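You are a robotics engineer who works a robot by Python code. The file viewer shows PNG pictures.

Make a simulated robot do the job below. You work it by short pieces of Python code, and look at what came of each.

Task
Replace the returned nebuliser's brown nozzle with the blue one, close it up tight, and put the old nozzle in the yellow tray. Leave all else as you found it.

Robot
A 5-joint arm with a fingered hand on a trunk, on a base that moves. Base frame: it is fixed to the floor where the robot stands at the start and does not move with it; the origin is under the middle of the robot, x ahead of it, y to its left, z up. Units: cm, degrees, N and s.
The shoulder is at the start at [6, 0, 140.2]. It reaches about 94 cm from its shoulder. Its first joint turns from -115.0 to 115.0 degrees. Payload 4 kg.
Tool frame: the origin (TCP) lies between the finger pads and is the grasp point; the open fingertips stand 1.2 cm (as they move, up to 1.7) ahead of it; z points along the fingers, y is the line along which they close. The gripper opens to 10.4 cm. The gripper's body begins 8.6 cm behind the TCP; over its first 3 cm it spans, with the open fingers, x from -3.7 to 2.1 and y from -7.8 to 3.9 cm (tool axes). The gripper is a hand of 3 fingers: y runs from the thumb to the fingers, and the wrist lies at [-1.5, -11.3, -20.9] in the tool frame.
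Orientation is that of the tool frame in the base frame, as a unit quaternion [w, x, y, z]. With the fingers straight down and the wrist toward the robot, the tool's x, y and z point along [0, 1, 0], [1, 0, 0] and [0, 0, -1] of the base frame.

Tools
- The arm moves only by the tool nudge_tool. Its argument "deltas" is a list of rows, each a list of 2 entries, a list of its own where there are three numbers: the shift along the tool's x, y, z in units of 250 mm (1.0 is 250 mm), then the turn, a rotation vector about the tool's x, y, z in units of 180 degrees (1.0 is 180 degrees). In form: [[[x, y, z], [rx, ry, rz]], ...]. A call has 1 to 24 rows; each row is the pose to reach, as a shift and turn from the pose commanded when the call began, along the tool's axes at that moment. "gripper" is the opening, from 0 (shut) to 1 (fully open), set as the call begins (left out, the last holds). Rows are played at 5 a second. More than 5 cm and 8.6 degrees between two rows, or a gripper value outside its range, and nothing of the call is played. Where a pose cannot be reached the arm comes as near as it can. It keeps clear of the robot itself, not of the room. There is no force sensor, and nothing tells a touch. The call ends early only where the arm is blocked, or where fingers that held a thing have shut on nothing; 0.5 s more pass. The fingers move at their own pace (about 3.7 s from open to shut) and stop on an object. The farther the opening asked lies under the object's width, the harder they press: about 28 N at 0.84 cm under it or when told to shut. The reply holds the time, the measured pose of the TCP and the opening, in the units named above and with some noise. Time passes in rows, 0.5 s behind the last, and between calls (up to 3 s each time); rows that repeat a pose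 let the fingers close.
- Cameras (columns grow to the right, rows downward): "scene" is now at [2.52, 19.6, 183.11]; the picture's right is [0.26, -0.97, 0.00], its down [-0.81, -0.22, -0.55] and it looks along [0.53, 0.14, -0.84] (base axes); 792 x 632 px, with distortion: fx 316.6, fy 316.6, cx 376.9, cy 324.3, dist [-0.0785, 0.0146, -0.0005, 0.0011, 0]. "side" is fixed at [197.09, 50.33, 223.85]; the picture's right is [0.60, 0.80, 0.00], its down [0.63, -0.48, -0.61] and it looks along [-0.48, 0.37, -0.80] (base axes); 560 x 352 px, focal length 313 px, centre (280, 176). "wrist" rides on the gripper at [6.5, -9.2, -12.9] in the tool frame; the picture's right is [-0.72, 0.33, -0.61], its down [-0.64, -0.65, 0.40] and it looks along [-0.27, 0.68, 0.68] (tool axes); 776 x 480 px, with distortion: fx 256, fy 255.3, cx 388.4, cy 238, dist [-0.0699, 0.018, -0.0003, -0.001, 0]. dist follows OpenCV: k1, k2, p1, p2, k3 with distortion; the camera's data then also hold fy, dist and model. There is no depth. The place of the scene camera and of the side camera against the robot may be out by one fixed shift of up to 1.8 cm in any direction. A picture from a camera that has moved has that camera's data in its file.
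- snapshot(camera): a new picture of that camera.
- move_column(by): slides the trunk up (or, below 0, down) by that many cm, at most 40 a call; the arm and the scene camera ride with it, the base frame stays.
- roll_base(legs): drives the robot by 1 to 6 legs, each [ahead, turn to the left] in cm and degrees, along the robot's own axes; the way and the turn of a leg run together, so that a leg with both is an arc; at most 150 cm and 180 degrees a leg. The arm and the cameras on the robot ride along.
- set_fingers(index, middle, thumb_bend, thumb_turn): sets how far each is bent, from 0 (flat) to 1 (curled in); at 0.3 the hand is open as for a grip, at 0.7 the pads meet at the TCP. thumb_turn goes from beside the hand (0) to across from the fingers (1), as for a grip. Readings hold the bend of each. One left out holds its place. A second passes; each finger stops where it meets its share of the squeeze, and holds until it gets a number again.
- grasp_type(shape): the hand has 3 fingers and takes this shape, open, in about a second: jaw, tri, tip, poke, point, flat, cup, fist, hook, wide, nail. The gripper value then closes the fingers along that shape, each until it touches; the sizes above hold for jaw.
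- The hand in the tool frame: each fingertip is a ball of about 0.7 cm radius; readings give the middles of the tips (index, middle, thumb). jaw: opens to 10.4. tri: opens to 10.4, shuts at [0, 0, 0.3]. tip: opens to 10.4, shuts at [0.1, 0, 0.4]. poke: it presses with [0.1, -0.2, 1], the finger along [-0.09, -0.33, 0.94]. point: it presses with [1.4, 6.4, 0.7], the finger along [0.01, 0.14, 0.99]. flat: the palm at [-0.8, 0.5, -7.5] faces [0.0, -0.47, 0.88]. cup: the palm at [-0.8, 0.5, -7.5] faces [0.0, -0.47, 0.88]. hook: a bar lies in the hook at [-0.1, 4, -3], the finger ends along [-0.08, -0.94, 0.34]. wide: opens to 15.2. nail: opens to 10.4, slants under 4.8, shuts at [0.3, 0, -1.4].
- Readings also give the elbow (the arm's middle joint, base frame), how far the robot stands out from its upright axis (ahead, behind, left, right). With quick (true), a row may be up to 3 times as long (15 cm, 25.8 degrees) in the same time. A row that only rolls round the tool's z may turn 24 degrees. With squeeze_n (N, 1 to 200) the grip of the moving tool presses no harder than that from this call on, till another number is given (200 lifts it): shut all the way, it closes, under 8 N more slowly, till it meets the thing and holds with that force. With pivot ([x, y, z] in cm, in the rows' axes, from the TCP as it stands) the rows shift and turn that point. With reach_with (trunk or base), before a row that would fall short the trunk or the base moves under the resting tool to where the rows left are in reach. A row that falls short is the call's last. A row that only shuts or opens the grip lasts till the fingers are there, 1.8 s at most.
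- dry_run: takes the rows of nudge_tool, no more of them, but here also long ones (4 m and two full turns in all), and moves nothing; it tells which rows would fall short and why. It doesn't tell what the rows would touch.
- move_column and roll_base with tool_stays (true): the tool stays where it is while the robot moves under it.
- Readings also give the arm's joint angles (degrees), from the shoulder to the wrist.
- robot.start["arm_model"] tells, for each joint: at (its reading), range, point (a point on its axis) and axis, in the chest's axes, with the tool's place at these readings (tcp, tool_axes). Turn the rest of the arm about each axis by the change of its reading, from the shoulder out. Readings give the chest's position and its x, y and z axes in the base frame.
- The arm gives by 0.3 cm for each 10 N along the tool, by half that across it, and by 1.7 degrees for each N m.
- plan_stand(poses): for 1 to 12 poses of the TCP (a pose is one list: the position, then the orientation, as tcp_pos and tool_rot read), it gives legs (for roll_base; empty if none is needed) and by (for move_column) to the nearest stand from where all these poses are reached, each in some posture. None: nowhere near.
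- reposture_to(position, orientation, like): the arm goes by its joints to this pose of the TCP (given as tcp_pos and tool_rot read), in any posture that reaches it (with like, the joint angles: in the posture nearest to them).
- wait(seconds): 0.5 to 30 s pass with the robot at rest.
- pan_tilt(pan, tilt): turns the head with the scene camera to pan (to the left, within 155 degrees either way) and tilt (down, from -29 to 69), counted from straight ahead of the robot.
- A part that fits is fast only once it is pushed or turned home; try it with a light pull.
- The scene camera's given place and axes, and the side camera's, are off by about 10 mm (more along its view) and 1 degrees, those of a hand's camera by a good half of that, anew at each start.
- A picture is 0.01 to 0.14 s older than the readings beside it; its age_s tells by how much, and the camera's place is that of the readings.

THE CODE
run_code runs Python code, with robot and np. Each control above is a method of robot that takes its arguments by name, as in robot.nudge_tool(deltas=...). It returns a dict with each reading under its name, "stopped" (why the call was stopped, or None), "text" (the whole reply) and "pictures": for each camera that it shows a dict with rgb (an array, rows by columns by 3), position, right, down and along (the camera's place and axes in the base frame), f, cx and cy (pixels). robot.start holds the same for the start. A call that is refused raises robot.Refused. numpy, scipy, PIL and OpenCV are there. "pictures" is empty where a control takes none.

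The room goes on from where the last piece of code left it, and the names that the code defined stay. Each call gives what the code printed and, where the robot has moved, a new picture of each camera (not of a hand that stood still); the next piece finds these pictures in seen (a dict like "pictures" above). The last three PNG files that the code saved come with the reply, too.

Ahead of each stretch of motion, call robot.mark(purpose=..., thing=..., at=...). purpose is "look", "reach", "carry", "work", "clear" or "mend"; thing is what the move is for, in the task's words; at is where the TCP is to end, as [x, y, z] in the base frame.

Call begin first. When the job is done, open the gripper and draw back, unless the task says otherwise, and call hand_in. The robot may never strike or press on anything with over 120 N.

Request:
begin()

```text
The code runs in /workdir/runs/start0.
clock: 0.0
tcp_pos: [11.28, 28.7, 96.13]
tool_rot: [-0.478, 0.872, -0.1, 0.036]
opening: 10.33
shape: jaw
bend: [0.3, 0.3, 0.3, 0.97]
fingertips: [[0.61, 5.76, 0.32], [-1.1, 5.88, 0.44], [-0.03, -5.92, 0.17]]
joint angles: [96.9, 143.1, 0.0, 143.1, 0.0, -85.8, 5.5]
elbow: [4.08, -17.4, 110.53]
trunk travel left (down, up): [-91.5, 7.5]
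robot x, y, heading: [-0.02, 0.2, 0.1]
stands out: [28.6, 28.6, 32.9, 32.6]
chest position: [-0.04, -0.0, 140.21]
chest axes: [[1.0, 0.0, 0.0], [0.0, 1.0, -0.0001], [0.0, 0.0001, 1.0]]
head pan, tilt: [15.1, 56.8]
at 0 s; pictures: scene, wrist, side
```

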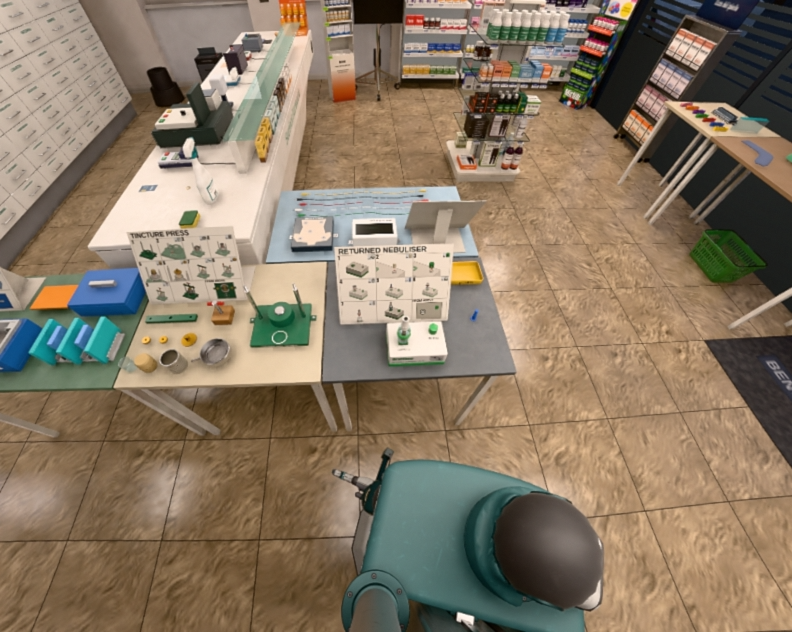

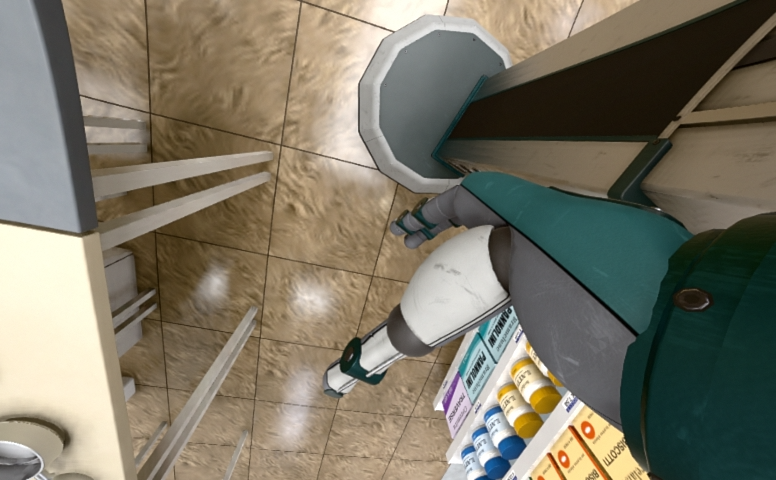

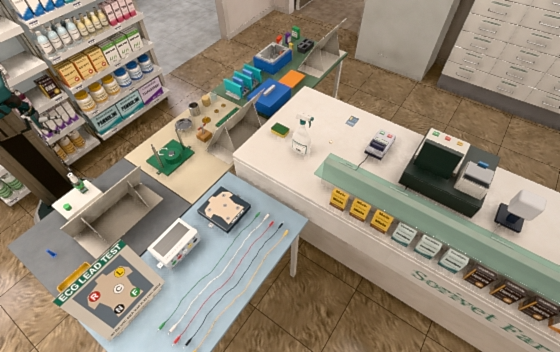

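```python
from PIL import Image
import cv2, json
s=robot.start
print(s.keys())
print(s['arm_model'])
for k,p in s['pictures'].items():
    print(k,{a:b for a,b in p.items() if a!='rgb'})
def crop(p,box,name,sc=6):
    im=Image.fromarray(np.array(p['rgb']).astype(np.uint8)).crop(box)
    im=im.resize((int(im.width*sc),int(im.height*sc)),Image.LANCZOS); im.save(name)
crop(s['pictures']['scene'],(320,230,520,390),'a.png',6)
crop(s['pictures']['side'],(20,150,180,300),'b.png',6)
```

```text
dict_keys(['stopped', 'text', 'clock', 'tcp_pos', 'tool_rot', 'opening', 'shape', 'bend', 'fingertips', 'joint angles', 'elbow', 'trunk travel left (down, up)', 'robot x, y, heading', 'stands out', 'chest position', 'chest axes', 'head pan, tilt', 'pictures', 'arm_model'])
{'at': [96.85, 143.07, 0.0, 143.12, 0.0, -85.81, 5.54], 'range': [[-112.0, 112.0], [-18.0, 155.0], [0.0, 0.0], [2.0, 147.0], [0.0, 0.0], [-115.0, 115.0], [-172.0, 172.0]], 'point': [[6.0, -0.01, -9.99], [6.0, -0.01, 0.01], [5.27, -6.08, -8.13], [3.93, -17.29, -29.37], [5.35, -5.43, -29.79], [8.11, 17.56, -23.06], [8.4, 19.98, -29.63]], 'axis': [[0.0, 0.0001, -1.0], [0.9929, -0.1193, 0.0], [0.0, 0.0, 0.0], [0.9929, -0.1193, 0.0], [0.0, 0.0, 0.0], [0.9929, -0.1193, 0.0], [0.0415, 0.3458, -0.9374]], 'slides': [False, False, False, False, False, False, False], 'tcp': [11.3, 28.61, -43.96], 'tool_axes': [[0.9774, -0.2087, -0.0337], [-0.1405, -0.5225, -0.841], [0.1579, 0.8267, -0.54]]}
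scene {'position': array([  2.52,  19.6 , 183.11]), 'right': array([ 2.607e-01, -9.654e-01,  1.000e-04]), 'down': array([-0.8076, -0.2181, -0.5479]), 'along': array([ 0.529 ,  0.1428, -0.8365]), 'f': 316.6, 'cx': 376.9, 'cy': 324.3, 'fy': 316.6, 'dist': array([-0.0785,  0.0146, -0.0005,  0.0011,  0.    ]), 'model': 'radial', 'age_s': 0.035}
wrist {'position': array([ 16.92,  21.48, 110.82]), 'right': array([-0.8462, -0.5267,  0.0812]), 'down': array([-0.4699,  0.8093,  0.3523]), 'along': array([-0.2513,  0.26  , -0.9323]), 'f': 256.0, 'cx': 388.4, 'cy': 238.0, 'fy': 255.3, 'dist': array([-0.0699,  0.018 , -0.0003, -0.001 ,  0.    ]), 'model': 'radial', 'age_s': 0.049}
side {'position': array([197.09,  50.33, 223.85]), 'right': array([0.6036, 0.7973, 0.    ]), 'down': array([ 0.6339, -0.4799, -0.6065]), 'along': array([-0.4835,  0.3661, -0.7951]), 'f': 312.8, 'cx': 280.0, 'cy': 176.0, 'age_s': 0.123}
at 0 s; pictures: a.png, b.png
```

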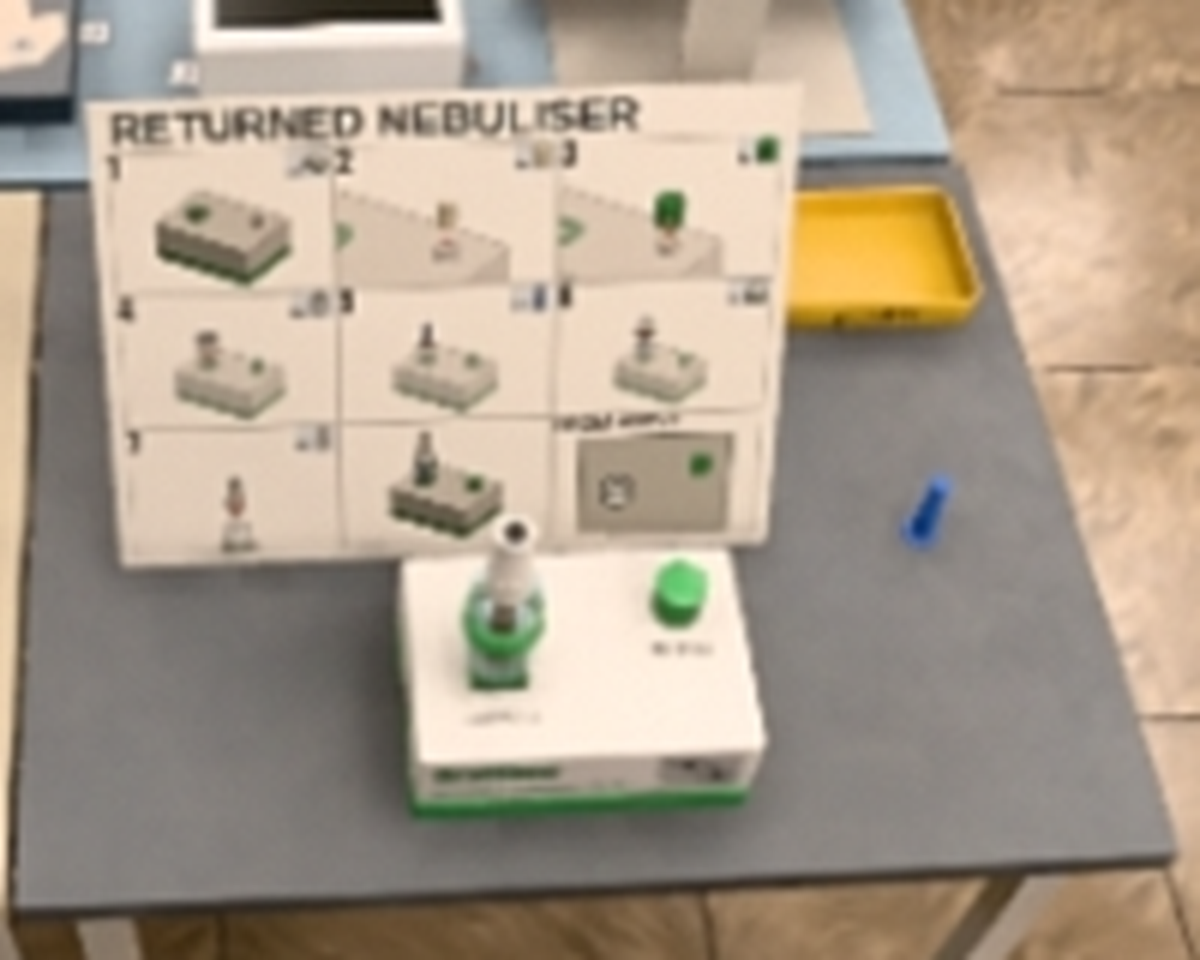

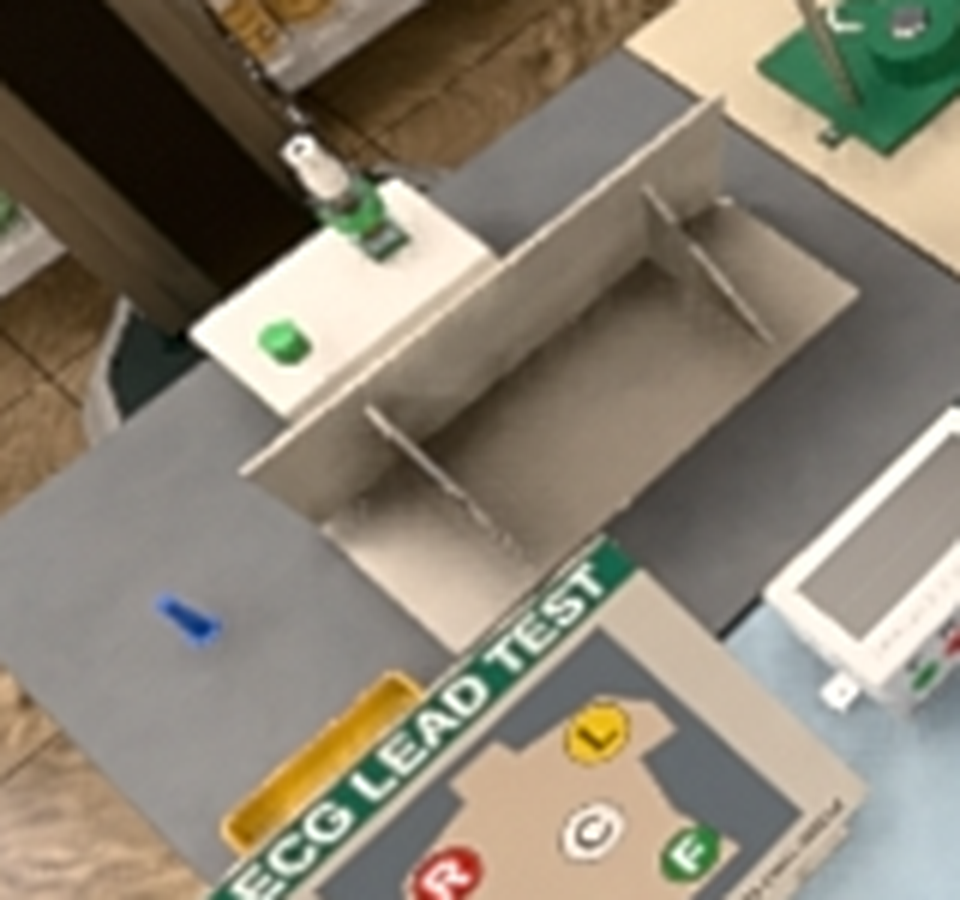

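```python
from scipy.spatial.transform import Rotation as Rot
from scipy.optimize import least_squares
np.set_printoptions(precision=2,suppress=True,linewidth=160)
def KD(p):
    K=np.array([[p['f'],0,p['cx']],[0,p.get('fy',p['f']),p['cy']],[0,0,1.]])
    D=np.array(p.get('dist',np.zeros(5)),float)
    return K,D
def Rc(p): return np.array([p['right'],p['down'],p['along']],float).T
def ray(p,uv):
    K,D=KD(p)
    x=cv2.undistortPointsIter(np.array([[uv]],float),K,D,None,None,(3,100,1e-9))[0,0]
    d=Rc(p)@np.array([x[0],x[1],1.]); return np.array(p['position'],float),d/np.linalg.norm(d)
def proj(p,X):
    K,D=KD(p); X=np.atleast_2d(X).astype(float)
    c=(X-p['position'])@Rc(p)
    return cv2.projectPoints(c,np.zeros(3),np.zeros(3),K,D)[0][:,0]
def onz(p,uv,z):
    o,d=ray(p,uv); return o+d*(z-o[2])/d[2]
def tri(*obs):
    A=np.zeros((3,3));b=np.zeros(3);rs=[ray(p,uv) for p,uv in obs]
    for o,d in rs:
        M=np.eye(3)-np.outer(d,d);A+=M;b+=M@o
    X=np.linalg.solve(A,b)
    return X,[round(float(np.linalg.norm(np.cross(X-o,d))),2) for o,d in rs]
S0=s['pictures']['scene'];D0=s['pictures']['side']
a=lambda x,y:(320+x/6-.5,230+y/6-.5); b=lambda x,y:(20+x/6-.5,150+y/6-.5)
for n,u,v in [('mouth top',a(515,532),b(299,150)),('filtercap',a(681,582),b(281,336)),('blue top',a(940,485),b(165,603)),('blue bot',a(920,535),b(205,630)),('box FR',a(765,742),b(190,332)),('box FL',a(418,762),b(394,180)),('card TL',a(87,103),b(720,98)),('card TR',a(803,84),b(243,472)),('table FL',a(15,910),b(627,45))]:
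    print(n,*tri((S0,u),(D0,v)))
def avg(cam,n=8):
    ps=[robot.snapshot(camera=cam)['pictures'][cam] for i in range(n)]
    p=dict(ps[-1]); p['rgb']=np.mean([np.array(q['rgb'],float) for q in ps],0)
    for k in ['position','right','down','along']: p[k]=np.mean([q[k] for q in ps],0)
    return p
S0a=avg('scene')
crop(S0a,(330,235,460,375),'a.png',8)
```

```text
mouth top [ 58.89  24.92 101.33] [0.66, 0.66]
filtercap [65.77 15.73 89.98] [0.54, 0.54]
blue top [81.11  0.47 84.75] [0.69, 0.69]
blue bot [80.96  0.42 79.25] [0.62, 0.62]
box FR [58.08  9.05 87.32] [0.64, 0.64]
box FL [51.73 27.86 87.21] [0.69, 0.69]
card TL [ 78.76  54.78 105.9 ] [0.91, 0.91]
card TR [ 91.57  14.91 105.94] [0.7, 0.7]
table FL [40.04 49.84 79.15] [0.04, 0.04]
at 0 s; pictures: a.png
```

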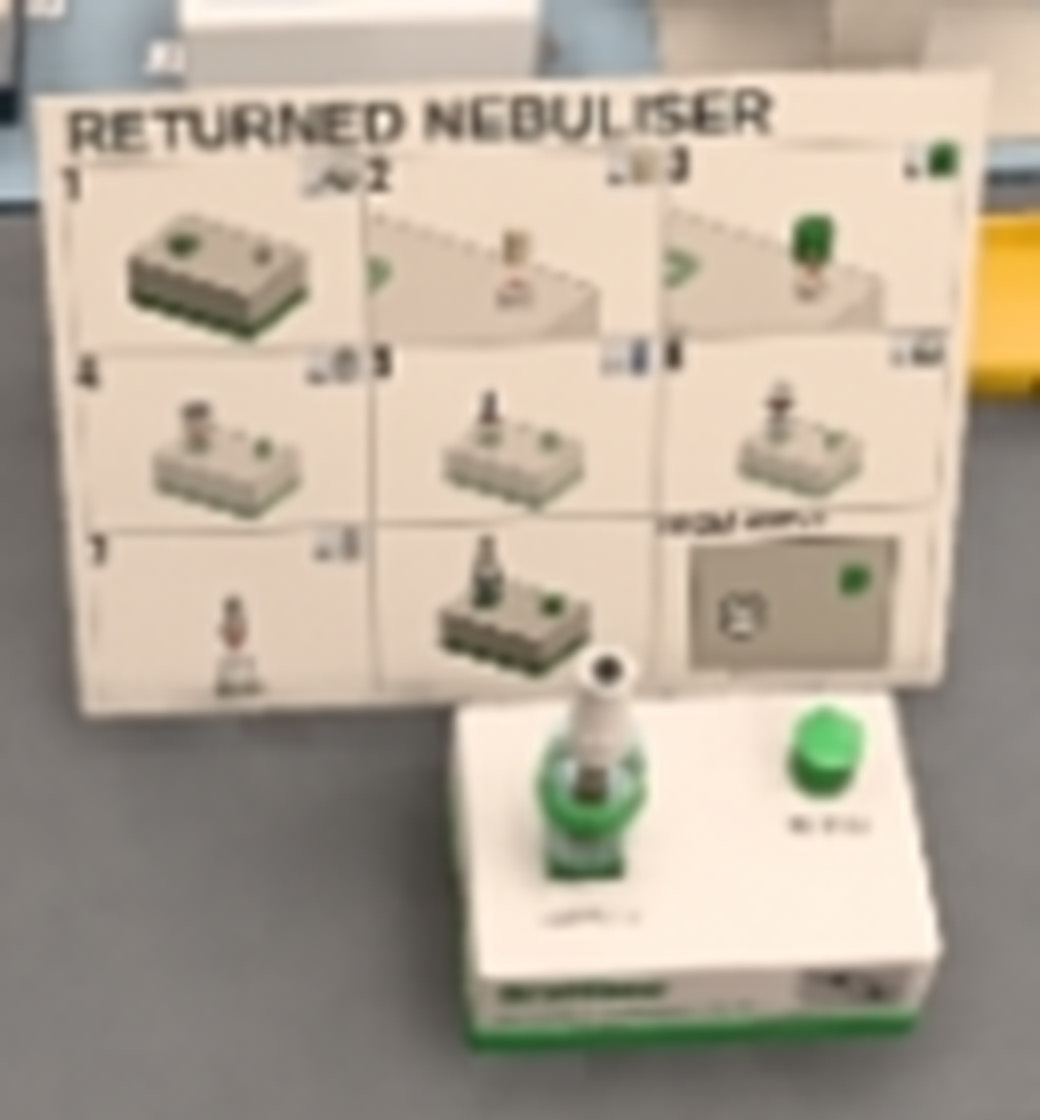

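```python
for n,u,z in [('table FL',a(15,908),79),('table FR',a(1175,853),79),('table BR',a(952,165),79),('card BL',a(122,566),79),('card BR',a(765,542),79),('tray FR',a(980,292),81),('tray BR',a(947,188),81),('tray F',a(792,303),81),('tray B',a(797,192),81),('tray Fbot',a(970,322),79),('leg L',(349,430),0),('leg R',(457,424),0)]:
    print(n,onz(S0,u,z))
AM=s['arm_model']; JI=[0,1,3,5,6]
q0=np.array(AM['at'])[JI]; JP=np.array(AM['point'])[JI]; JA=np.array(AM['axis'])[JI]; JA/=np.linalg.norm(JA,axis=1)[:,None]
JR=np.array(AM['range'])[JI]
T0R=Rot.from_matrix(np.array(AM['tool_axes']).T).as_matrix(); T0p=np.array(AM['tcp'])
def fk(q,ch=(np.array([0,0,140.2]),np.eye(3)),full=False):
    R=np.eye(3);t=np.zeros(3);pts=[]
    for i in range(5):
        pts.append(ch[0]+ch[1]@(R@JP[i]+t))
        Ri=Rot.from_rotvec(JA[i]*np.radians(q[i]-q0[i])).as_matrix()
        t=t+R@(JP[i]-Ri@JP[i]);R=R@Ri
    p=ch[0]+ch[1]@(R@T0p+t);Rr=ch[1]@R@T0R
    return (p,Rr,np.array(pts)) if full else (p,Rr)
def q2R(q): return Rot.from_quat([q[1],q[2],q[3],q[0]]).as_matrix()
def R2q(R):
    x=Rot.from_matrix(R).as_quat(); return [float(x[3]),float(x[0]),float(x[1]),float(x[2])]
def Rz(d): return Rot.from_euler('z',d,degrees=True).as_matrix()
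print('roll axis in tool',T0R.T@JA[4],'wrist',T0R.T@(JP[3]-T0p), T0R.T@(JP[4]-T0p))
print(fk([0,90,2,0,0],full=True))
print(fk([0,60,60,30,0],full=True))
def ikdown(p,ch,seed=(0,60,70,10,0)):
    def f(q):
        P,R=fk(q,ch); return np.r_[P-p,30*(R[:,2]-[0,0,-1])]
    r=least_squares(f,seed,bounds=(JR[:,0],JR[:,1])); return r.x,np.linalg.norm(r.fun)
for bx,by,h,cz in [(22,0,0,125),(24,0,0,130),(26,0,0,135),(26,0,0,140)]:
    ch=(np.array([bx,by,cz]),Rz(h)); print(bx,by,cz)
    for p in [(59,25,110),(59,25,93),(81,0.4,83),(101,3,85)]:
        for sd in [(0,60,70,10,0),(0,60,70,10,150)]:
            print('   ',p,*ikdown(np.array(p),ch,sd))
```

```text
table FL [40.22 49.89 79.  ]
table FR [ 61.59 -16.51  79.  ]
table BR [116.46   1.89  79.  ]
card BL [64.76 51.53 79.  ]
card BR [77.68 10.99 79.  ]
tray FR [101.91  -0.81  81.  ]
tray BR [111.73   2.39  81.  ]
tray F [97.22 12.19 81.  ]
tray B [108.24  13.26  81.  ]
tray Fbot [100.74  -0.72  79.  ]
leg L [44.37 47.44  0.  ]
leg R [ 63.75 -11.89   0.  ]
roll axis in tool [-0.   0.6  0.8] wrist [ -1.52 -11.35 -20.93] [ -1.52  -7.13 -15.33]
(array([ 98.92,   1.5 , 134.62]), array([[ 0.  ,  0.63,  0.78],
       [ 1.  , -0.  ,  0.  ],
       [ 0.  ,  0.78, -0.63]]), array([[  6.  ,  -0.01, 130.21],
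       [  6.  ,  -0.01, 140.21],
       [ 39.94,  -0.01, 136.47],
       [ 75.52,  -0.01, 138.96],
       [ 82.52,  -0.01, 138.72]]))
(array([ 78.56,   1.5 , 117.29]), array([[ 0.  ,  0.99, -0.12],
       [ 1.  , -0.  ,  0.  ],
       [ 0.  , -0.12, -0.99]]), array([[  6.  ,  -0.01, 130.21],
       [  6.  ,  -0.01, 140.21],
       [ 37.26,  -0.01, 153.94],
       [ 69.84,  -0.01, 139.44],
       [ 73.35,  -0.01, 133.38]]))
22 0 125
    (59, 25, 110) [-36.72   3.82 143.15  -3.97  -0.01] 1.663649844951477e-11
    (59, 25, 110) [-40.36  33.04  97.75  85.96 172.  ] 2.513678020014215
    (59, 25, 93) [-36.72  38.36 140.47 -35.82  -0.01] 4.785120937315424e-13
    (59, 25, 93) [-40.35  52.96  95.8   67.98 172.  ] 2.5136780930531235
    (81, 0.4, 83) [  1.2   61.13 108.43 -26.55  -0.02] 1.042535196663165e-11
    (81, 0.4, 83) [ -1.54  86.45  42.3   87.98 172.  ] 2.514390132875833
    (101, 3, 85) [-1.17 78.06 56.95  7.99 -0.02] 2.9947197995562483e-13
    (101, 3, 85) [ -3.28  95.8   12.29  93.13 172.  ] 13.162193195029916
24 0 130
    (59, 25, 110) [-38.51  11.45 146.98 -15.42  -0.01] 3.281788080506755e-09
    (59, 25, 110) [-42.29  36.26 102.22  78.26 172.  ] 2.513611110127426
    (59, 25, 93) [-38.51  48.77 138.97 -44.73  -0.01] 3.861549023177531e-14
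    (59, 25, 93) [-42.29  58.48  96.27  61.99 172.  ] 2.5136111870776943
    (81, 0.4, 83) [  1.24  68.53 106.7  -32.22  -0.02] 5.507247751997792e-13
    (81, 0.4, 83) [ -1.6   90.6   43.15  82.99 172.  ] 2.514390047727851
    (101, 3, 85) [-1.21 82.39 57.84  2.77 -0.02] 1.4313312482834008e-11
    (101, 3, 85) [ -3.37  99.63  12.29  90.   172.  ] 12.603829090498037
26 0 135
    (59, 25, 110) [-40.52  21.95 147.   -24.93  -0.19] 0.9837199804602516
    (59, 25, 110) [-44.39  40.58 105.3   70.85 172.  ] 2.5135359067614464
    (59, 25, 93) [-40.45  59.29 135.87 -52.15  -0.01] 3.99887613392972e-11
    (59, 25, 93) [-44.38  64.68  95.35  56.71 172.  ] 2.513535987537082
    (81, 0.4, 83) [  1.29  76.35 103.61 -36.95  -0.02] 8.470183874629824e-13
    (81, 0.4, 83) [ -1.66  96.13  41.27  79.34 172.  ] 2.5143899519816175
    (101, 3, 85) [-1.24 87.7  56.8  -1.5  -0.02] 7.31959117449474e-10
    (101, 3, 85) [ -3.46 103.5   12.29  86.53 172.  ] 12.320916120848866
26 0 140
    (59, 25, 110) [-40.45  33.14 146.86 -36.99  -0.01] 8.59724895150194e-08
    (59, 25, 110) [-44.39  47.25 103.79  65.71 172.  ] 2.5135359305050367
    (59, 25, 93) [-40.45  68.85 129.44 -55.28  -0.01] 2.8514702902264303e-13
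    (59, 25, 93) [-44.38  72.41  89.75  54.58 172.  ] 2.5135360112990237
    (81, 0.4, 83) [  1.3   84.71  95.69 -37.4   -0.02] 1.0178451697024631e-12
    (81, 0.4, 83) [ -1.66 114.59  12.29  89.67 172.  ] 2.5196847475617585
    (101, 3, 85) [-1.24 97.64 44.85  0.51 -0.02] 1.8878236530999576e-14
    (101, 3, 85) [ -3.47 106.91  12.29  81.5  172.  ] 13.729240220339213
at 0 s; pictures: none, as the robot has not moved
```

```python
def chest(r): return (np.array(r['chest position'],float),Rot.from_matrix(np.array(r['chest axes']).T).as_matrix())
ch=chest(s)
q,e=ikdown(np.array([34,21,108.]),ch); print(q,e)
for t in np.linspace(0,1,9): print(fk(q0+(q-q0)*t,ch)[0])
P,R=fk(q,ch)
robot.mark(purpose='reach',thing='nebuliser mouthpiece',at=[54,21,108])
r=robot.reposture_to(position=P.tolist(),orientation=R2q(R),like=[q[0],q[1],0,q[2],0,q[3],q[4]])
print(r['text'])
```

```text
[-34.41  38.52 147.   -42.    -0.09] 0.6348108597523532
[11.26 28.61 96.25]
[ 4.3  20.73 91.91]
[ 2.38 11.37 89.25]
[ 5.48  3.07 88.36]
[12.4  -1.95 89.22]
[21.05 -2.31 91.77]
[28.98  2.23 95.85]
[ 33.95  10.72 101.27]
[ 34.41  21.31 107.76]
Traceback (most recent call last):
  File "code4", line 8, in <module>
    r=robot.reposture_to(position=P.tolist(),orientation=R2q(R),like=[q[0],q[1],0,q[2],0,q[3],q[4]])
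Refused: it found no way there; nothing moved
at 0 s; pictures: scene, wrist, side
```

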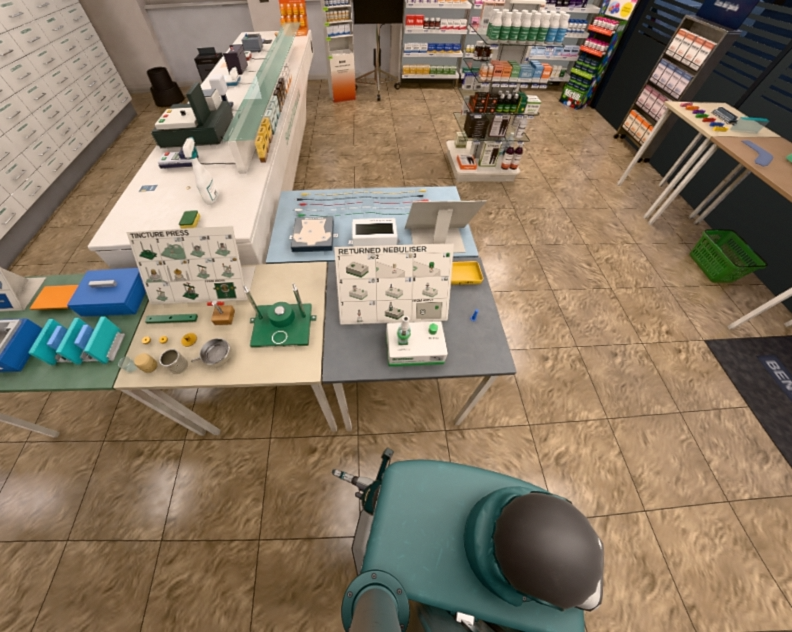

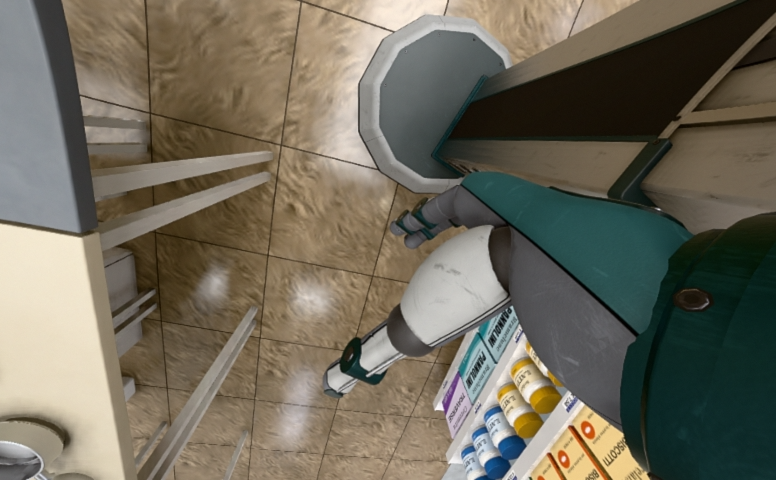

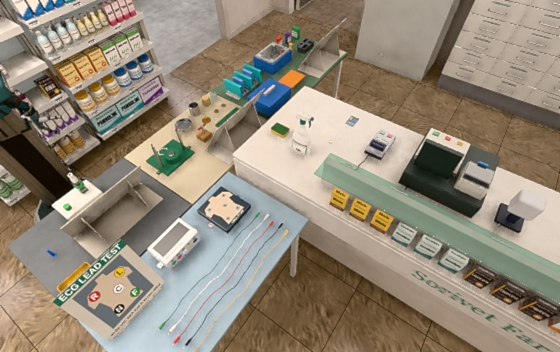

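```python
def rows_from(poses,base):
    P0,R0=base
    return [[(R0.T@(P-P0)/25).tolist(),(Rot.from_matrix(R0.T@R).as_rotvec()/np.pi).tolist()] for P,R in poses]
def steps(poses,base):
    L=[base]+list(poses)
    return np.array([[np.linalg.norm(L[i+1][0]-L[i][0]),np.degrees(Rot.from_matrix(L[i][1].T@L[i+1][1]).magnitude())] for i in range(len(L)-1)])
q,e=ikdown(np.array([37,22.5,107.]),ch); print(q,e)
def path(t):
    a_=1-(1-t)**1.5; b_=t**1.3
    qq=q0+(q-q0)*t
    qq[1]=q0[1]+(q[1]-q0[1])*a_
    qq[2]=q0[2]+(q[2]-q0[2])*t-6*np.sin(np.pi*t)
    qq[3]=(q0[1:4].sum()+(q[1:4].sum()-q0[1:4].sum())*b_)-qq[1]-qq[2]
    return qq
ts=np.linspace(0,1,23)[1:]
poses=[fk(path(t),ch) for t in ts]
for t,(P,R) in zip(ts,poses): print(path(t),P,fk(path(t),ch,True)[2][3])
base=fk(q0,ch)
print(steps(poses,base).max(0))
print(robot.dry_run(deltas=rows_from(poses,base))['text'])
```

```text
[-33.69  40.67 142.11 -39.78  -0.01] 2.895875036738407e-14
[ 90.92 136.17 142.22 -79.04   5.29] [ 8.21 25.76 93.53] [  6.2   14.81 114.63]
[ 84.98 129.43 141.34 -72.93   5.04] [ 5.84 22.16 91.14] [  4.94  11.61 112.52]
[ 79.05 122.85 140.49 -67.27   4.78] [ 4.3  18.09 89.16] [  4.38   8.15 110.85]
[ 73.12 116.45 139.69 -62.02   4.53] [ 3.65 13.77 87.63] [  4.56   4.6  109.64]
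[ 67.18 110.23 138.96 -57.17   4.28] [ 3.91  9.43 86.57] [  5.47   1.16 108.89]
[ 61.25 104.18 138.31 -52.71   4.03] [ 5.05  5.31 85.97] [  7.05  -1.99 108.59]
[ 55.31  98.32 137.75 -48.64   3.78] [ 6.98  1.59 85.81] [  9.2   -4.7  108.72]
[ 49.38  92.65 137.3  -44.97   3.52] [ 9.57 -1.57 86.08] [ 11.81  -6.83 109.24]
[ 43.45  87.18 136.95 -41.7    3.27] [12.69 -4.02 86.72] [ 14.72  -8.31 110.1 ]
[ 37.51  81.92 136.72 -38.85   3.02] [16.15 -5.69 87.7 ] [ 17.77  -9.08 111.26]
[ 31.58  76.87 136.62 -36.41   2.77] [19.79 -6.54 88.96] [ 20.82  -9.15 112.65]
[ 25.65  72.05 136.63 -34.39   2.51] [23.45 -6.56 90.45] [ 23.71  -8.54 114.22]
[ 19.71  67.46 136.77 -32.8    2.26] [26.96 -5.78 92.11] [ 26.32  -7.31 115.91]
[ 13.78  63.12 137.02 -31.65   2.01] [30.19 -4.27 93.89] [ 28.54  -5.55 117.65]
[  7.85  59.04 137.39 -30.93   1.76] [33.03 -2.1  95.73] [ 30.31  -3.37 119.4 ]
[  1.91  55.25 137.85 -30.65   1.51] [35.39  0.61 97.61] [ 31.56  -0.87 121.11]
[ -4.02  51.76 138.41 -30.83   1.25] [37.19  3.78 99.46] [ 32.27   1.84 122.73]
[ -9.95  48.6  139.05 -31.48   1.  ] [ 38.4    7.28 101.26] [ 32.46   4.64 124.21]
[-15.89  45.82 139.76 -32.62   0.75] [ 39.    11.01 102.97] [ 32.13   7.44 125.53]
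[-21.82  43.47 140.51 -34.3    0.5 ] [ 38.97  14.87 104.54] [ 31.32  10.14 126.64]
[-27.76  41.66 141.31 -36.59   0.25] [ 38.31  18.74 105.93] [ 30.07  12.67 127.48]
[-33.69  40.67 142.11 -39.78  -0.01] [ 37.   22.5 107. ] [ 28.39  14.94 127.93]
[4.98 7.  ]
would fall short: row 1, 2, 3, 4, 5, 6, 7, 8, 9, 10, 11, 12, 13, 14, 15, 16, 17, 18, 19, 20, 21, 22 (row 1: the arm would meet the robot's body; short by 2.6 cm and 3.0 degrees; another posture of the arm reaches the last pose; with reach_with the robot looks for a place from which the rows are in reach)
fingertips at the last pose, as now bent (base frame): [[41.5, 26.2, 106.7], [42.6, 24.9, 106.6], [32.1, 19.2, 106.8]]
at 0 s; pictures: scene, wrist, side
```

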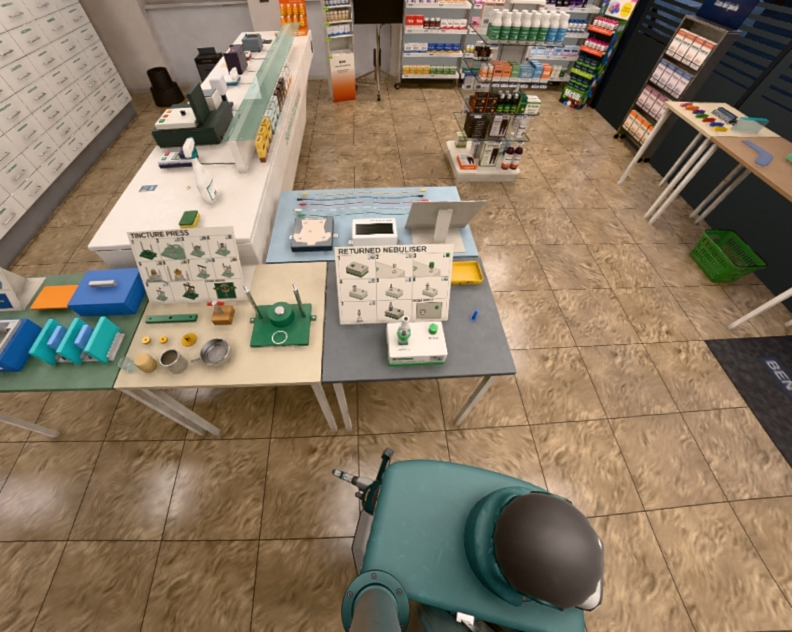

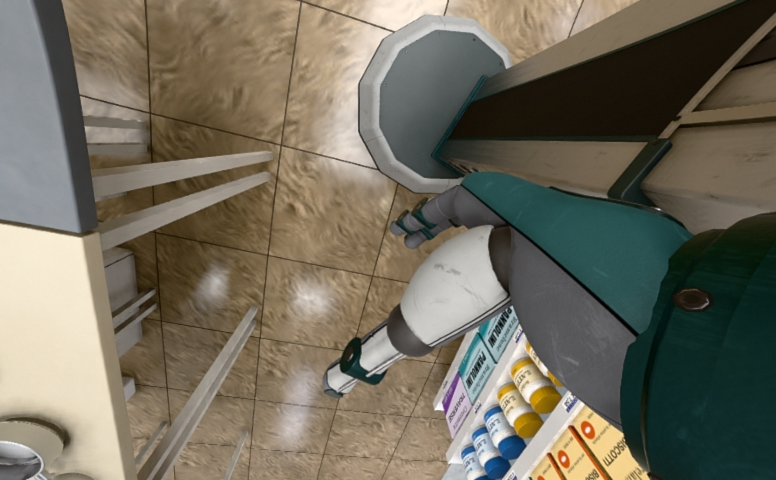

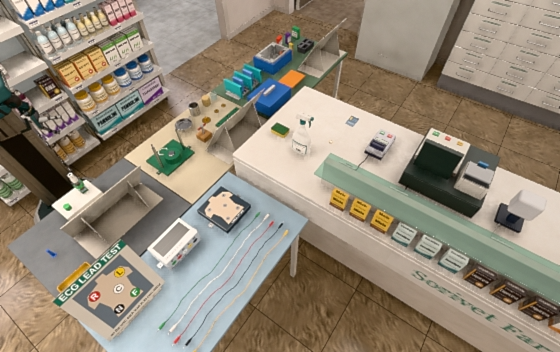

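```python
def test(qs,n=10):
    qs=[q0]+[np.array(x,float) for x in qs]; poses=[]
    for i in range(len(qs)-1):
        for t in np.linspace(0,1,n+1)[1:]: poses.append(fk(qs[i]+(qs[i+1]-qs[i])*t,ch))
    return robot.dry_run(deltas=rows_from(poses,base))['text'].split('\n')[0]
for d in [(-20,0,0,0,0),(10,0,0,0,0),(0,-40,0,0,0),(0,0,-40,0,0),(0,0,0,30,0),(0,0,0,-25,0),(0,-40,0,40,0),(0,-20,-20,40,0),(0,0,-40,40,0),(0,0,0,0,30),(0,0,0,0,-30)]:
    print(d,test([q0+d]))
```

```text
(-20, 0, 0, 0, 0) would fall short: row 10 (row 10: the arm would meet the robot's body; short by 0.7 cm and 1.0 degrees; the last pose is in reach with the trunk moved by 5.0 cm; with reach_with the robot looks for a place from which the rows are in reach)
(10, 0, 0, 0, 0) would fall short: row 5, 6, 7, 8, 9, 10 (row 5: the arm would meet the robot's body; short by 0.5 cm and 1.0 degrees; the last pose is in reach with the trunk moved by 5.0 cm; with reach_with the robot looks for a place from which the rows are in reach)
(0, -40, 0, 0, 0) would fall short: row 1, 2, 3, 4, 5, 6, 7, 8, 9, 10 (row 1: the arm would meet the robot's body; short by 0.3 cm and 0.0 degrees; another posture of the arm reaches the last pose; with reach_with the robot looks for a place from which the rows are in reach)
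(0, 0, -40, 0, 0) would fall short: row 5, 6 (row 5: the arm would meet the robot's body; short by 0.7 cm and 1.0 degrees; another posture of the arm reaches the last pose; with reach_with the robot looks for a place from which the rows are in reach)
(0, 0, 0, 30, 0) every row is in reach
(0, 0, 0, -25, 0) every row is in reach
(0, -40, 0, 40, 0) would fall short: row 2, 3, 4, 5, 6, 7, 8, 9, 10 (row 2: the arm would meet the robot's body; short by 2.3 cm and 0.0 degrees; another posture of the arm reaches the last pose; with reach_with the robot looks for a place from which the rows are in reach)
(0, -20, -20, 40, 0) would fall short: row 2, 3, 4, 5, 6, 7, 8, 9, 10 (row 2: the arm would meet the robot's body; short by 0.4 cm and 0.0 degrees; another posture of the arm reaches the last pose; with reach_with the robot looks for a place from which the rows are in reach)
(0, 0, -40, 40, 0) every row is in reach
(0, 0, 0, 0, 30) every row is in reach
(0, 0, 0, 0, -30) every row is in reach
at 0 s; pictures: scene, wrist, side
```

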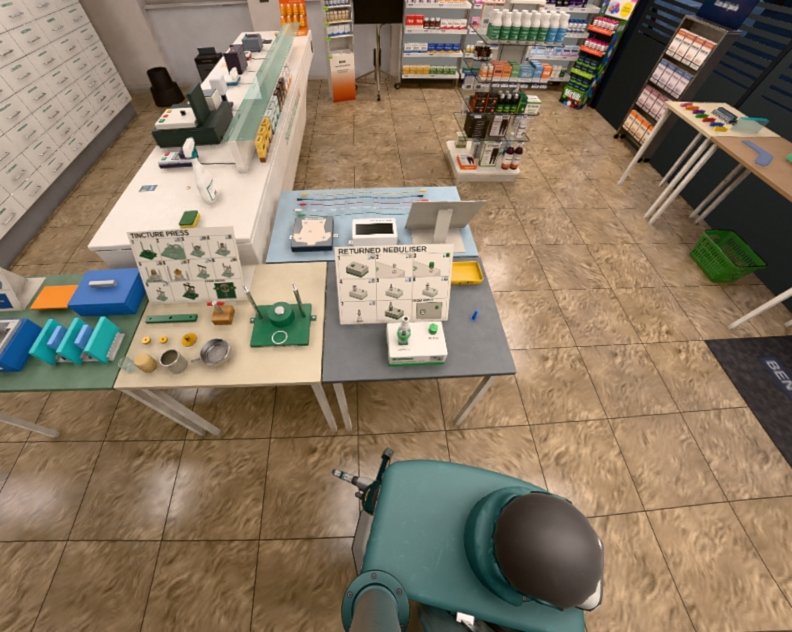

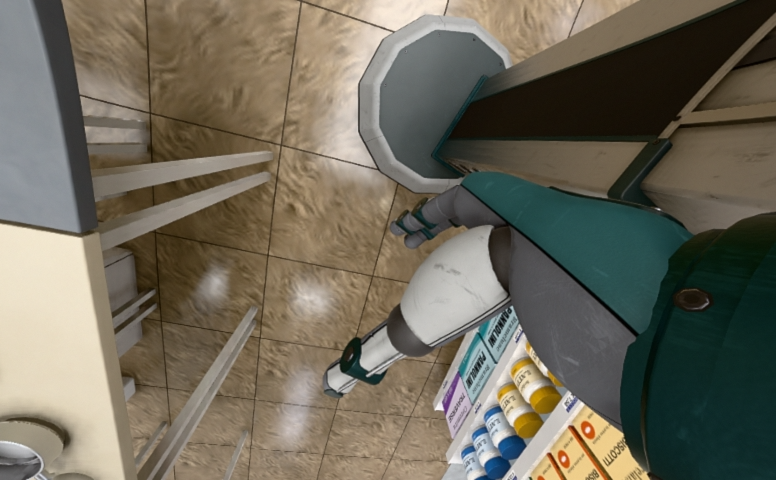

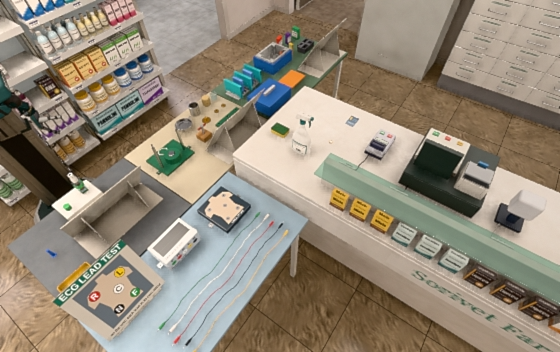

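```python
def mkpath(dip,pw1,pw2,pwb,pwd):
    def path(t):
        qq=q0+(q-q0)*t
        qq[0]=q0[0]+(q[0]-q0[0])*t**pw1
        qq[1]=q0[1]+(q[1]-q0[1])*t**pw2
        qq[2]=q0[2]+(q[2]-q0[2])*t-dip*np.sin(np.pi*t**pwd)
        qq[3]=(q0[1:4].sum()+(q[1:4].sum()-q0[1:4].sum())*t**pwb)-qq[1]-qq[2]
        return qq
    return path
def resample(fn,n,w=0.58):
    tt=np.linspace(0,1,201); L=[fn(t) for t in tt]; st=steps(L[1:],L[0])
    c=np.r_[0,np.cumsum(np.maximum(st[:,0],st[:,1]*w))]
    return np.interp(np.linspace(0,c[-1],n+1)[1:],c,tt),c[-1]
for prm in [(15,1,1,1,.7),(25,1,1,1,.7),(25,1.5,1,1,.7),(35,1.5,1.2,1,.7),(45,1.5,1.2,1,.7),(45,2,1.3,1,.7),(35,2,1.3,2,.7),(55,2,1.3,2,.7)]:
    pa=mkpath(*prm); ts,L=resample(lambda t:fk(pa(t),ch),24)
    poses=[fk(pa(t),ch) for t in ts]
    print(prm,round(L),round(min(p[0][2] for p in poses)),robot.dry_run(deltas=rows_from(poses,base))['text'].split('\n')[0][:200])
```

```text
(15, 1, 1, 1, 0.7) 99 80 would fall short: row 2, 3, 4, 5, 6, 7, 8, 9, 10, 11, 12, 13, 14, 15, 16, 17, 18, 19, 20, 21, 22, 23, 24 (row 2: the arm would meet the robot's body; short by 3.4 cm and 4.0 degrees; another posture o
(25, 1, 1, 1, 0.7) 109 75 would fall short: row 2, 3, 4, 5, 6, 7, 8, 9, 10, 11, 12, 13, 14, 15, 16, 17, 18, 19, 20, 21, 22, 23, 24 (row 2: the arm would meet the robot's body; short by 2.8 cm and 3.0 degrees; another posture o
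(25, 1.5, 1, 1, 0.7) 117 75 would fall short: row 2, 3, 4, 5, 6, 7, 8, 9, 10, 11, 12, 13, 14, 15, 16, 17, 18, 19, 20, 21, 22, 23, 24 (row 2: the arm would meet the robot's body; short by 3.5 cm and 2.0 degrees; another posture o
(35, 1.5, 1.2, 1, 0.7) 125 71 would fall short: row 3, 4, 5, 6, 7, 8, 9, 10, 11, 12, 13, 14, 15, 16, 17, 18, 19, 20, 21, 22, 23, 24 (row 3: the arm would meet the robot's body; short by 3.8 cm and 2.0 degrees; another posture of t
(45, 1.5, 1.2, 1, 0.7) 138 67 would fall short: row 3, 4, 5, 6, 7, 8, 9, 10, 11, 12, 13, 14, 15, 16, 17, 18, 19, 20, 21, 22, 23, 24 (row 3: the arm would meet the robot's body; short by 2.3 cm and 1.0 degrees; another posture of t
(45, 2, 1.3, 1, 0.7) 143 67 would fall short: row 3, 4, 5, 6, 7, 8, 9, 10, 11, 12, 13, 14, 15, 16, 17, 18, 19, 20, 21, 22, 23, 24 (row 3: the arm would meet the robot's body; short by 0.4 cm and 0.0 degrees; another posture of t
(35, 2, 1.3, 2, 0.7) 122 72 would fall short: row 3, 4, 5, 6, 7, 8, 9, 10, 11, 12, 13, 14, 15, 16, 17, 18, 19, 20, 21, 22, 23, 24 (row 3: the arm would meet the robot's body; short by 2.6 cm and 1.0 degrees; another posture of t
(55, 2, 1.3, 2, 0.7) 144 65 would fall short: row 4, 5, 6, 7, 8, 9, 10, 11, 12, 13, 14, 15, 16, 17, 18, 19, 20, 21, 22, 23, 24 (row 4: the arm would meet the robot's body; short by 4.8 cm and 1.0 degrees; another posture of the
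at 0 s; pictures: scene, wrist, side
```

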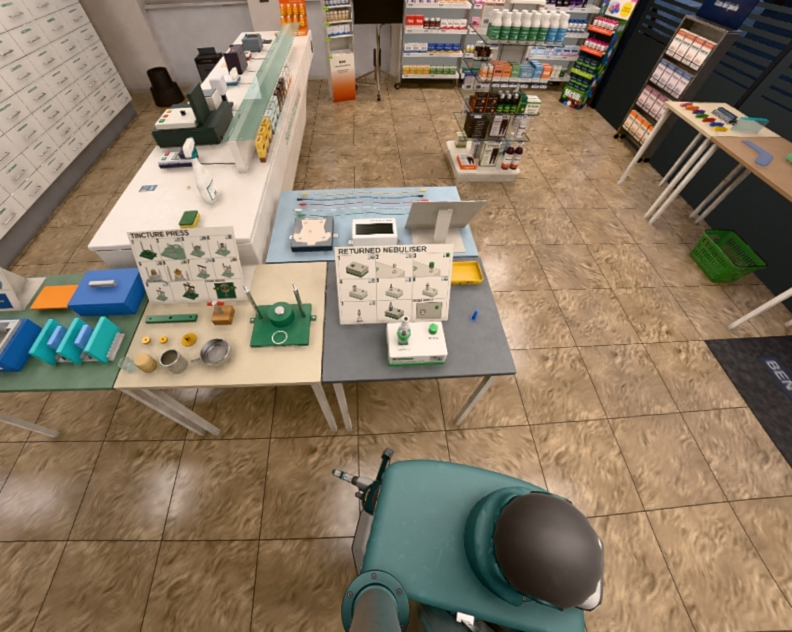

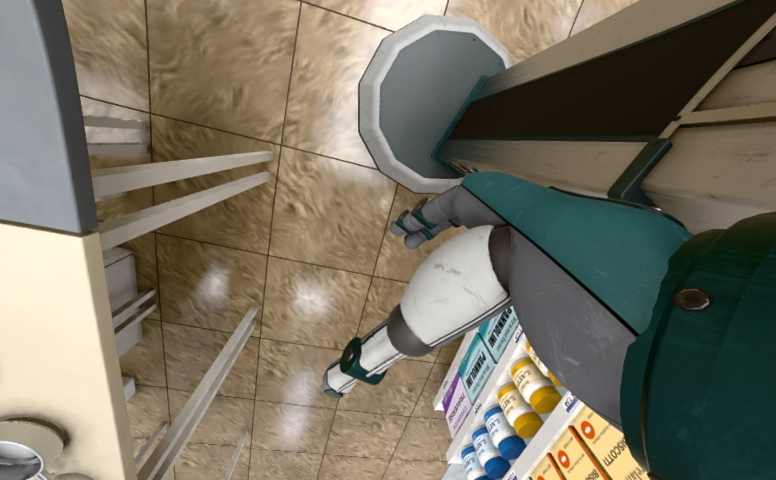

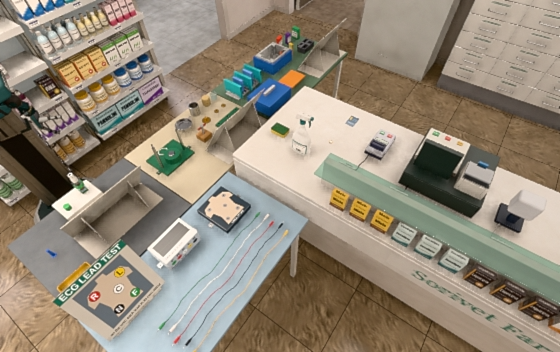

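```python
import time
def valid(qq):
    t=robot.dry_run(deltas=rows_from([fk(qq,ch)],base))['text'].split('\n')[0]
    return 'O' if t.startswith('every') else ('p' if 'another posture' in t else ('t' if 'trunk moved' in t else '.'))
t0=time.time()
print(robot.dry_run(deltas=rows_from([fk(q,ch)],base)))
for q1 in [96.85,85]:
  print('q1',q1)
  for q2 in [143,138,130,120,110,100]:
    print(q2,''.join(valid(np.array([q1,q2,q3,np.clip(205-q2-q3,-110,110),5.5])) for q3 in [143,130,115,100,80]),round(time.time()-t0))
crop(D0,(0,50,120,230),'a.png',5)
```

```text
{'stopped': None, 'text': "would fall short: row 1 (row 1: the arm would meet the robot's body; short by 28.2 cm and 140.0 degrees; another posture of the arm reaches the last pose; with reach_with the robot looks for a place from which the rows are in reach)\nfingertips at the last pose, as now bent (base frame): [[41.5, 26.2, 106.7], [42.6, 24.9, 106.6], [32.1, 19.2, 106.8]]", 'would fall short': "row 1 (row 1: the arm would meet the robot's body; short by 28.2 cm and 140.0 degrees; another posture of the arm reaches the last pose; with reach_with the robot looks for a place from which the rows are in reach)", 'fingertips at the last pose, as now bent (base frame)': [[41.5, 26.2, 106.7], [42.6, 24.9, 106.6], [32.1, 19.2, 106.8]], 'pictures': {}}
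q1 96.85
143 OOOpp 1
138 Otttt 3
130 .tttt 4
120 ppppp 6
110 ppppp 8
100 ppppp 10
q1 85
143 OOOpp 11
138 .tttt 12
130 .tttt 14
120 ppppp 15
110 ppppp 16
100 ppppp 18
at 0 s; pictures: scene, wrist, side, a.png
```

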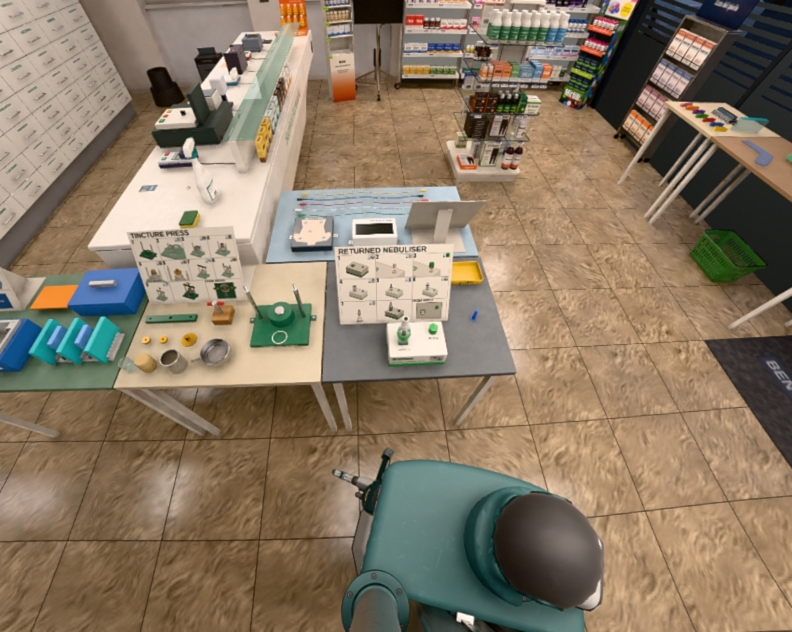

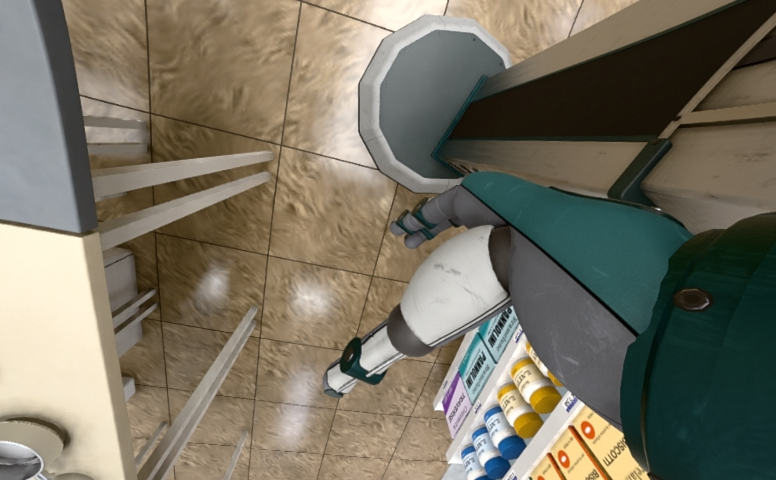

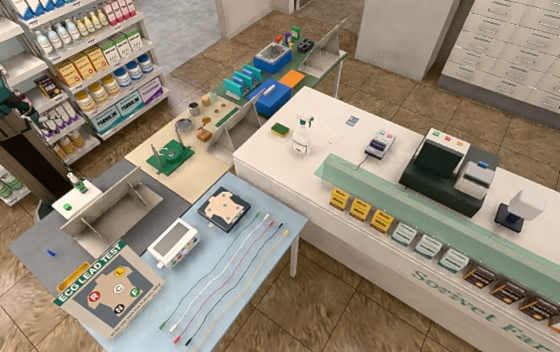

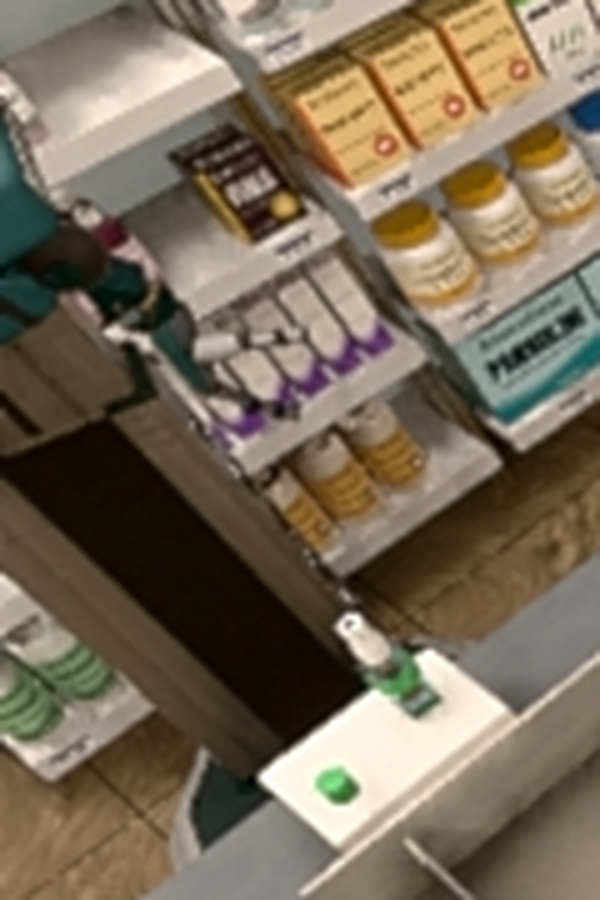

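```python
def dr(qq): return robot.dry_run(deltas=rows_from([fk(qq,ch)],base))['text'].split('\n')[0]
print(dr([96.85,130,100,-25,5.5]));print(dr([96.85,130,143,-68,5.5]));print(dr([96.85,120,143,-58,5.5]))
for q1 in [108,75,60,45,30,10]:
  print('q1',q1)
  for q2 in [153,146,138,130,120,105]:
    print(q2,''.join(valid(np.array([q1,q2,q3,np.clip(170-q2-q3,-110,110),5.5])) for q3 in [140,115,90,65,40]))
```

```text
would fall short: row 1 (row 1: the arm would meet the robot's body; short by 27.6 cm and 4.0 degrees; the last pose is in reach with the trunk moved by -5.0 cm; with reach_with the robot looks for a place from which the rows are in reach)
would fall short: row 1 (row 1: the arm would meet the robot's body; short by 3.5 cm and 3.0 degrees; no clear posture reaches the last pose from here; with reach_with the robot looks for a place from which the rows are in reach)
would fall short: row 1 (row 1: the arm would meet the robot's body; short by 8.4 cm and 4.0 degrees; another posture of the arm reaches the last pose; with reach_with the robot looks for a place from which the rows are in reach)
q1 108
153 ...pt
146 ..ttt
138 ttptt
130 .tttt
120 ppppp
105 ppppp
q1 75
153 ..tpt
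146 ..ttt
138 .tptt
130 .tttt
120 ppppp
105 ppppp
q1 60
153 ...tt
146 ..ttt
138 .pppp
130 .tttt
120 ppppp
105 ppppp
q1 45
153 ...tt
146 ...tt
138 ..ttt
130 .tttt
120 ppppp
105 ppppp
q1 30
153 ...tt
146 ...tt
138 ..ppp
130 .tttt
120 ppppp
105 ppppp
q1 10
153 ....t
146 ...tt
138 ..ttt
130 ..ppp
120 .pppp
105 ppppp
at 0 s; pictures: scene, wrist, side
```

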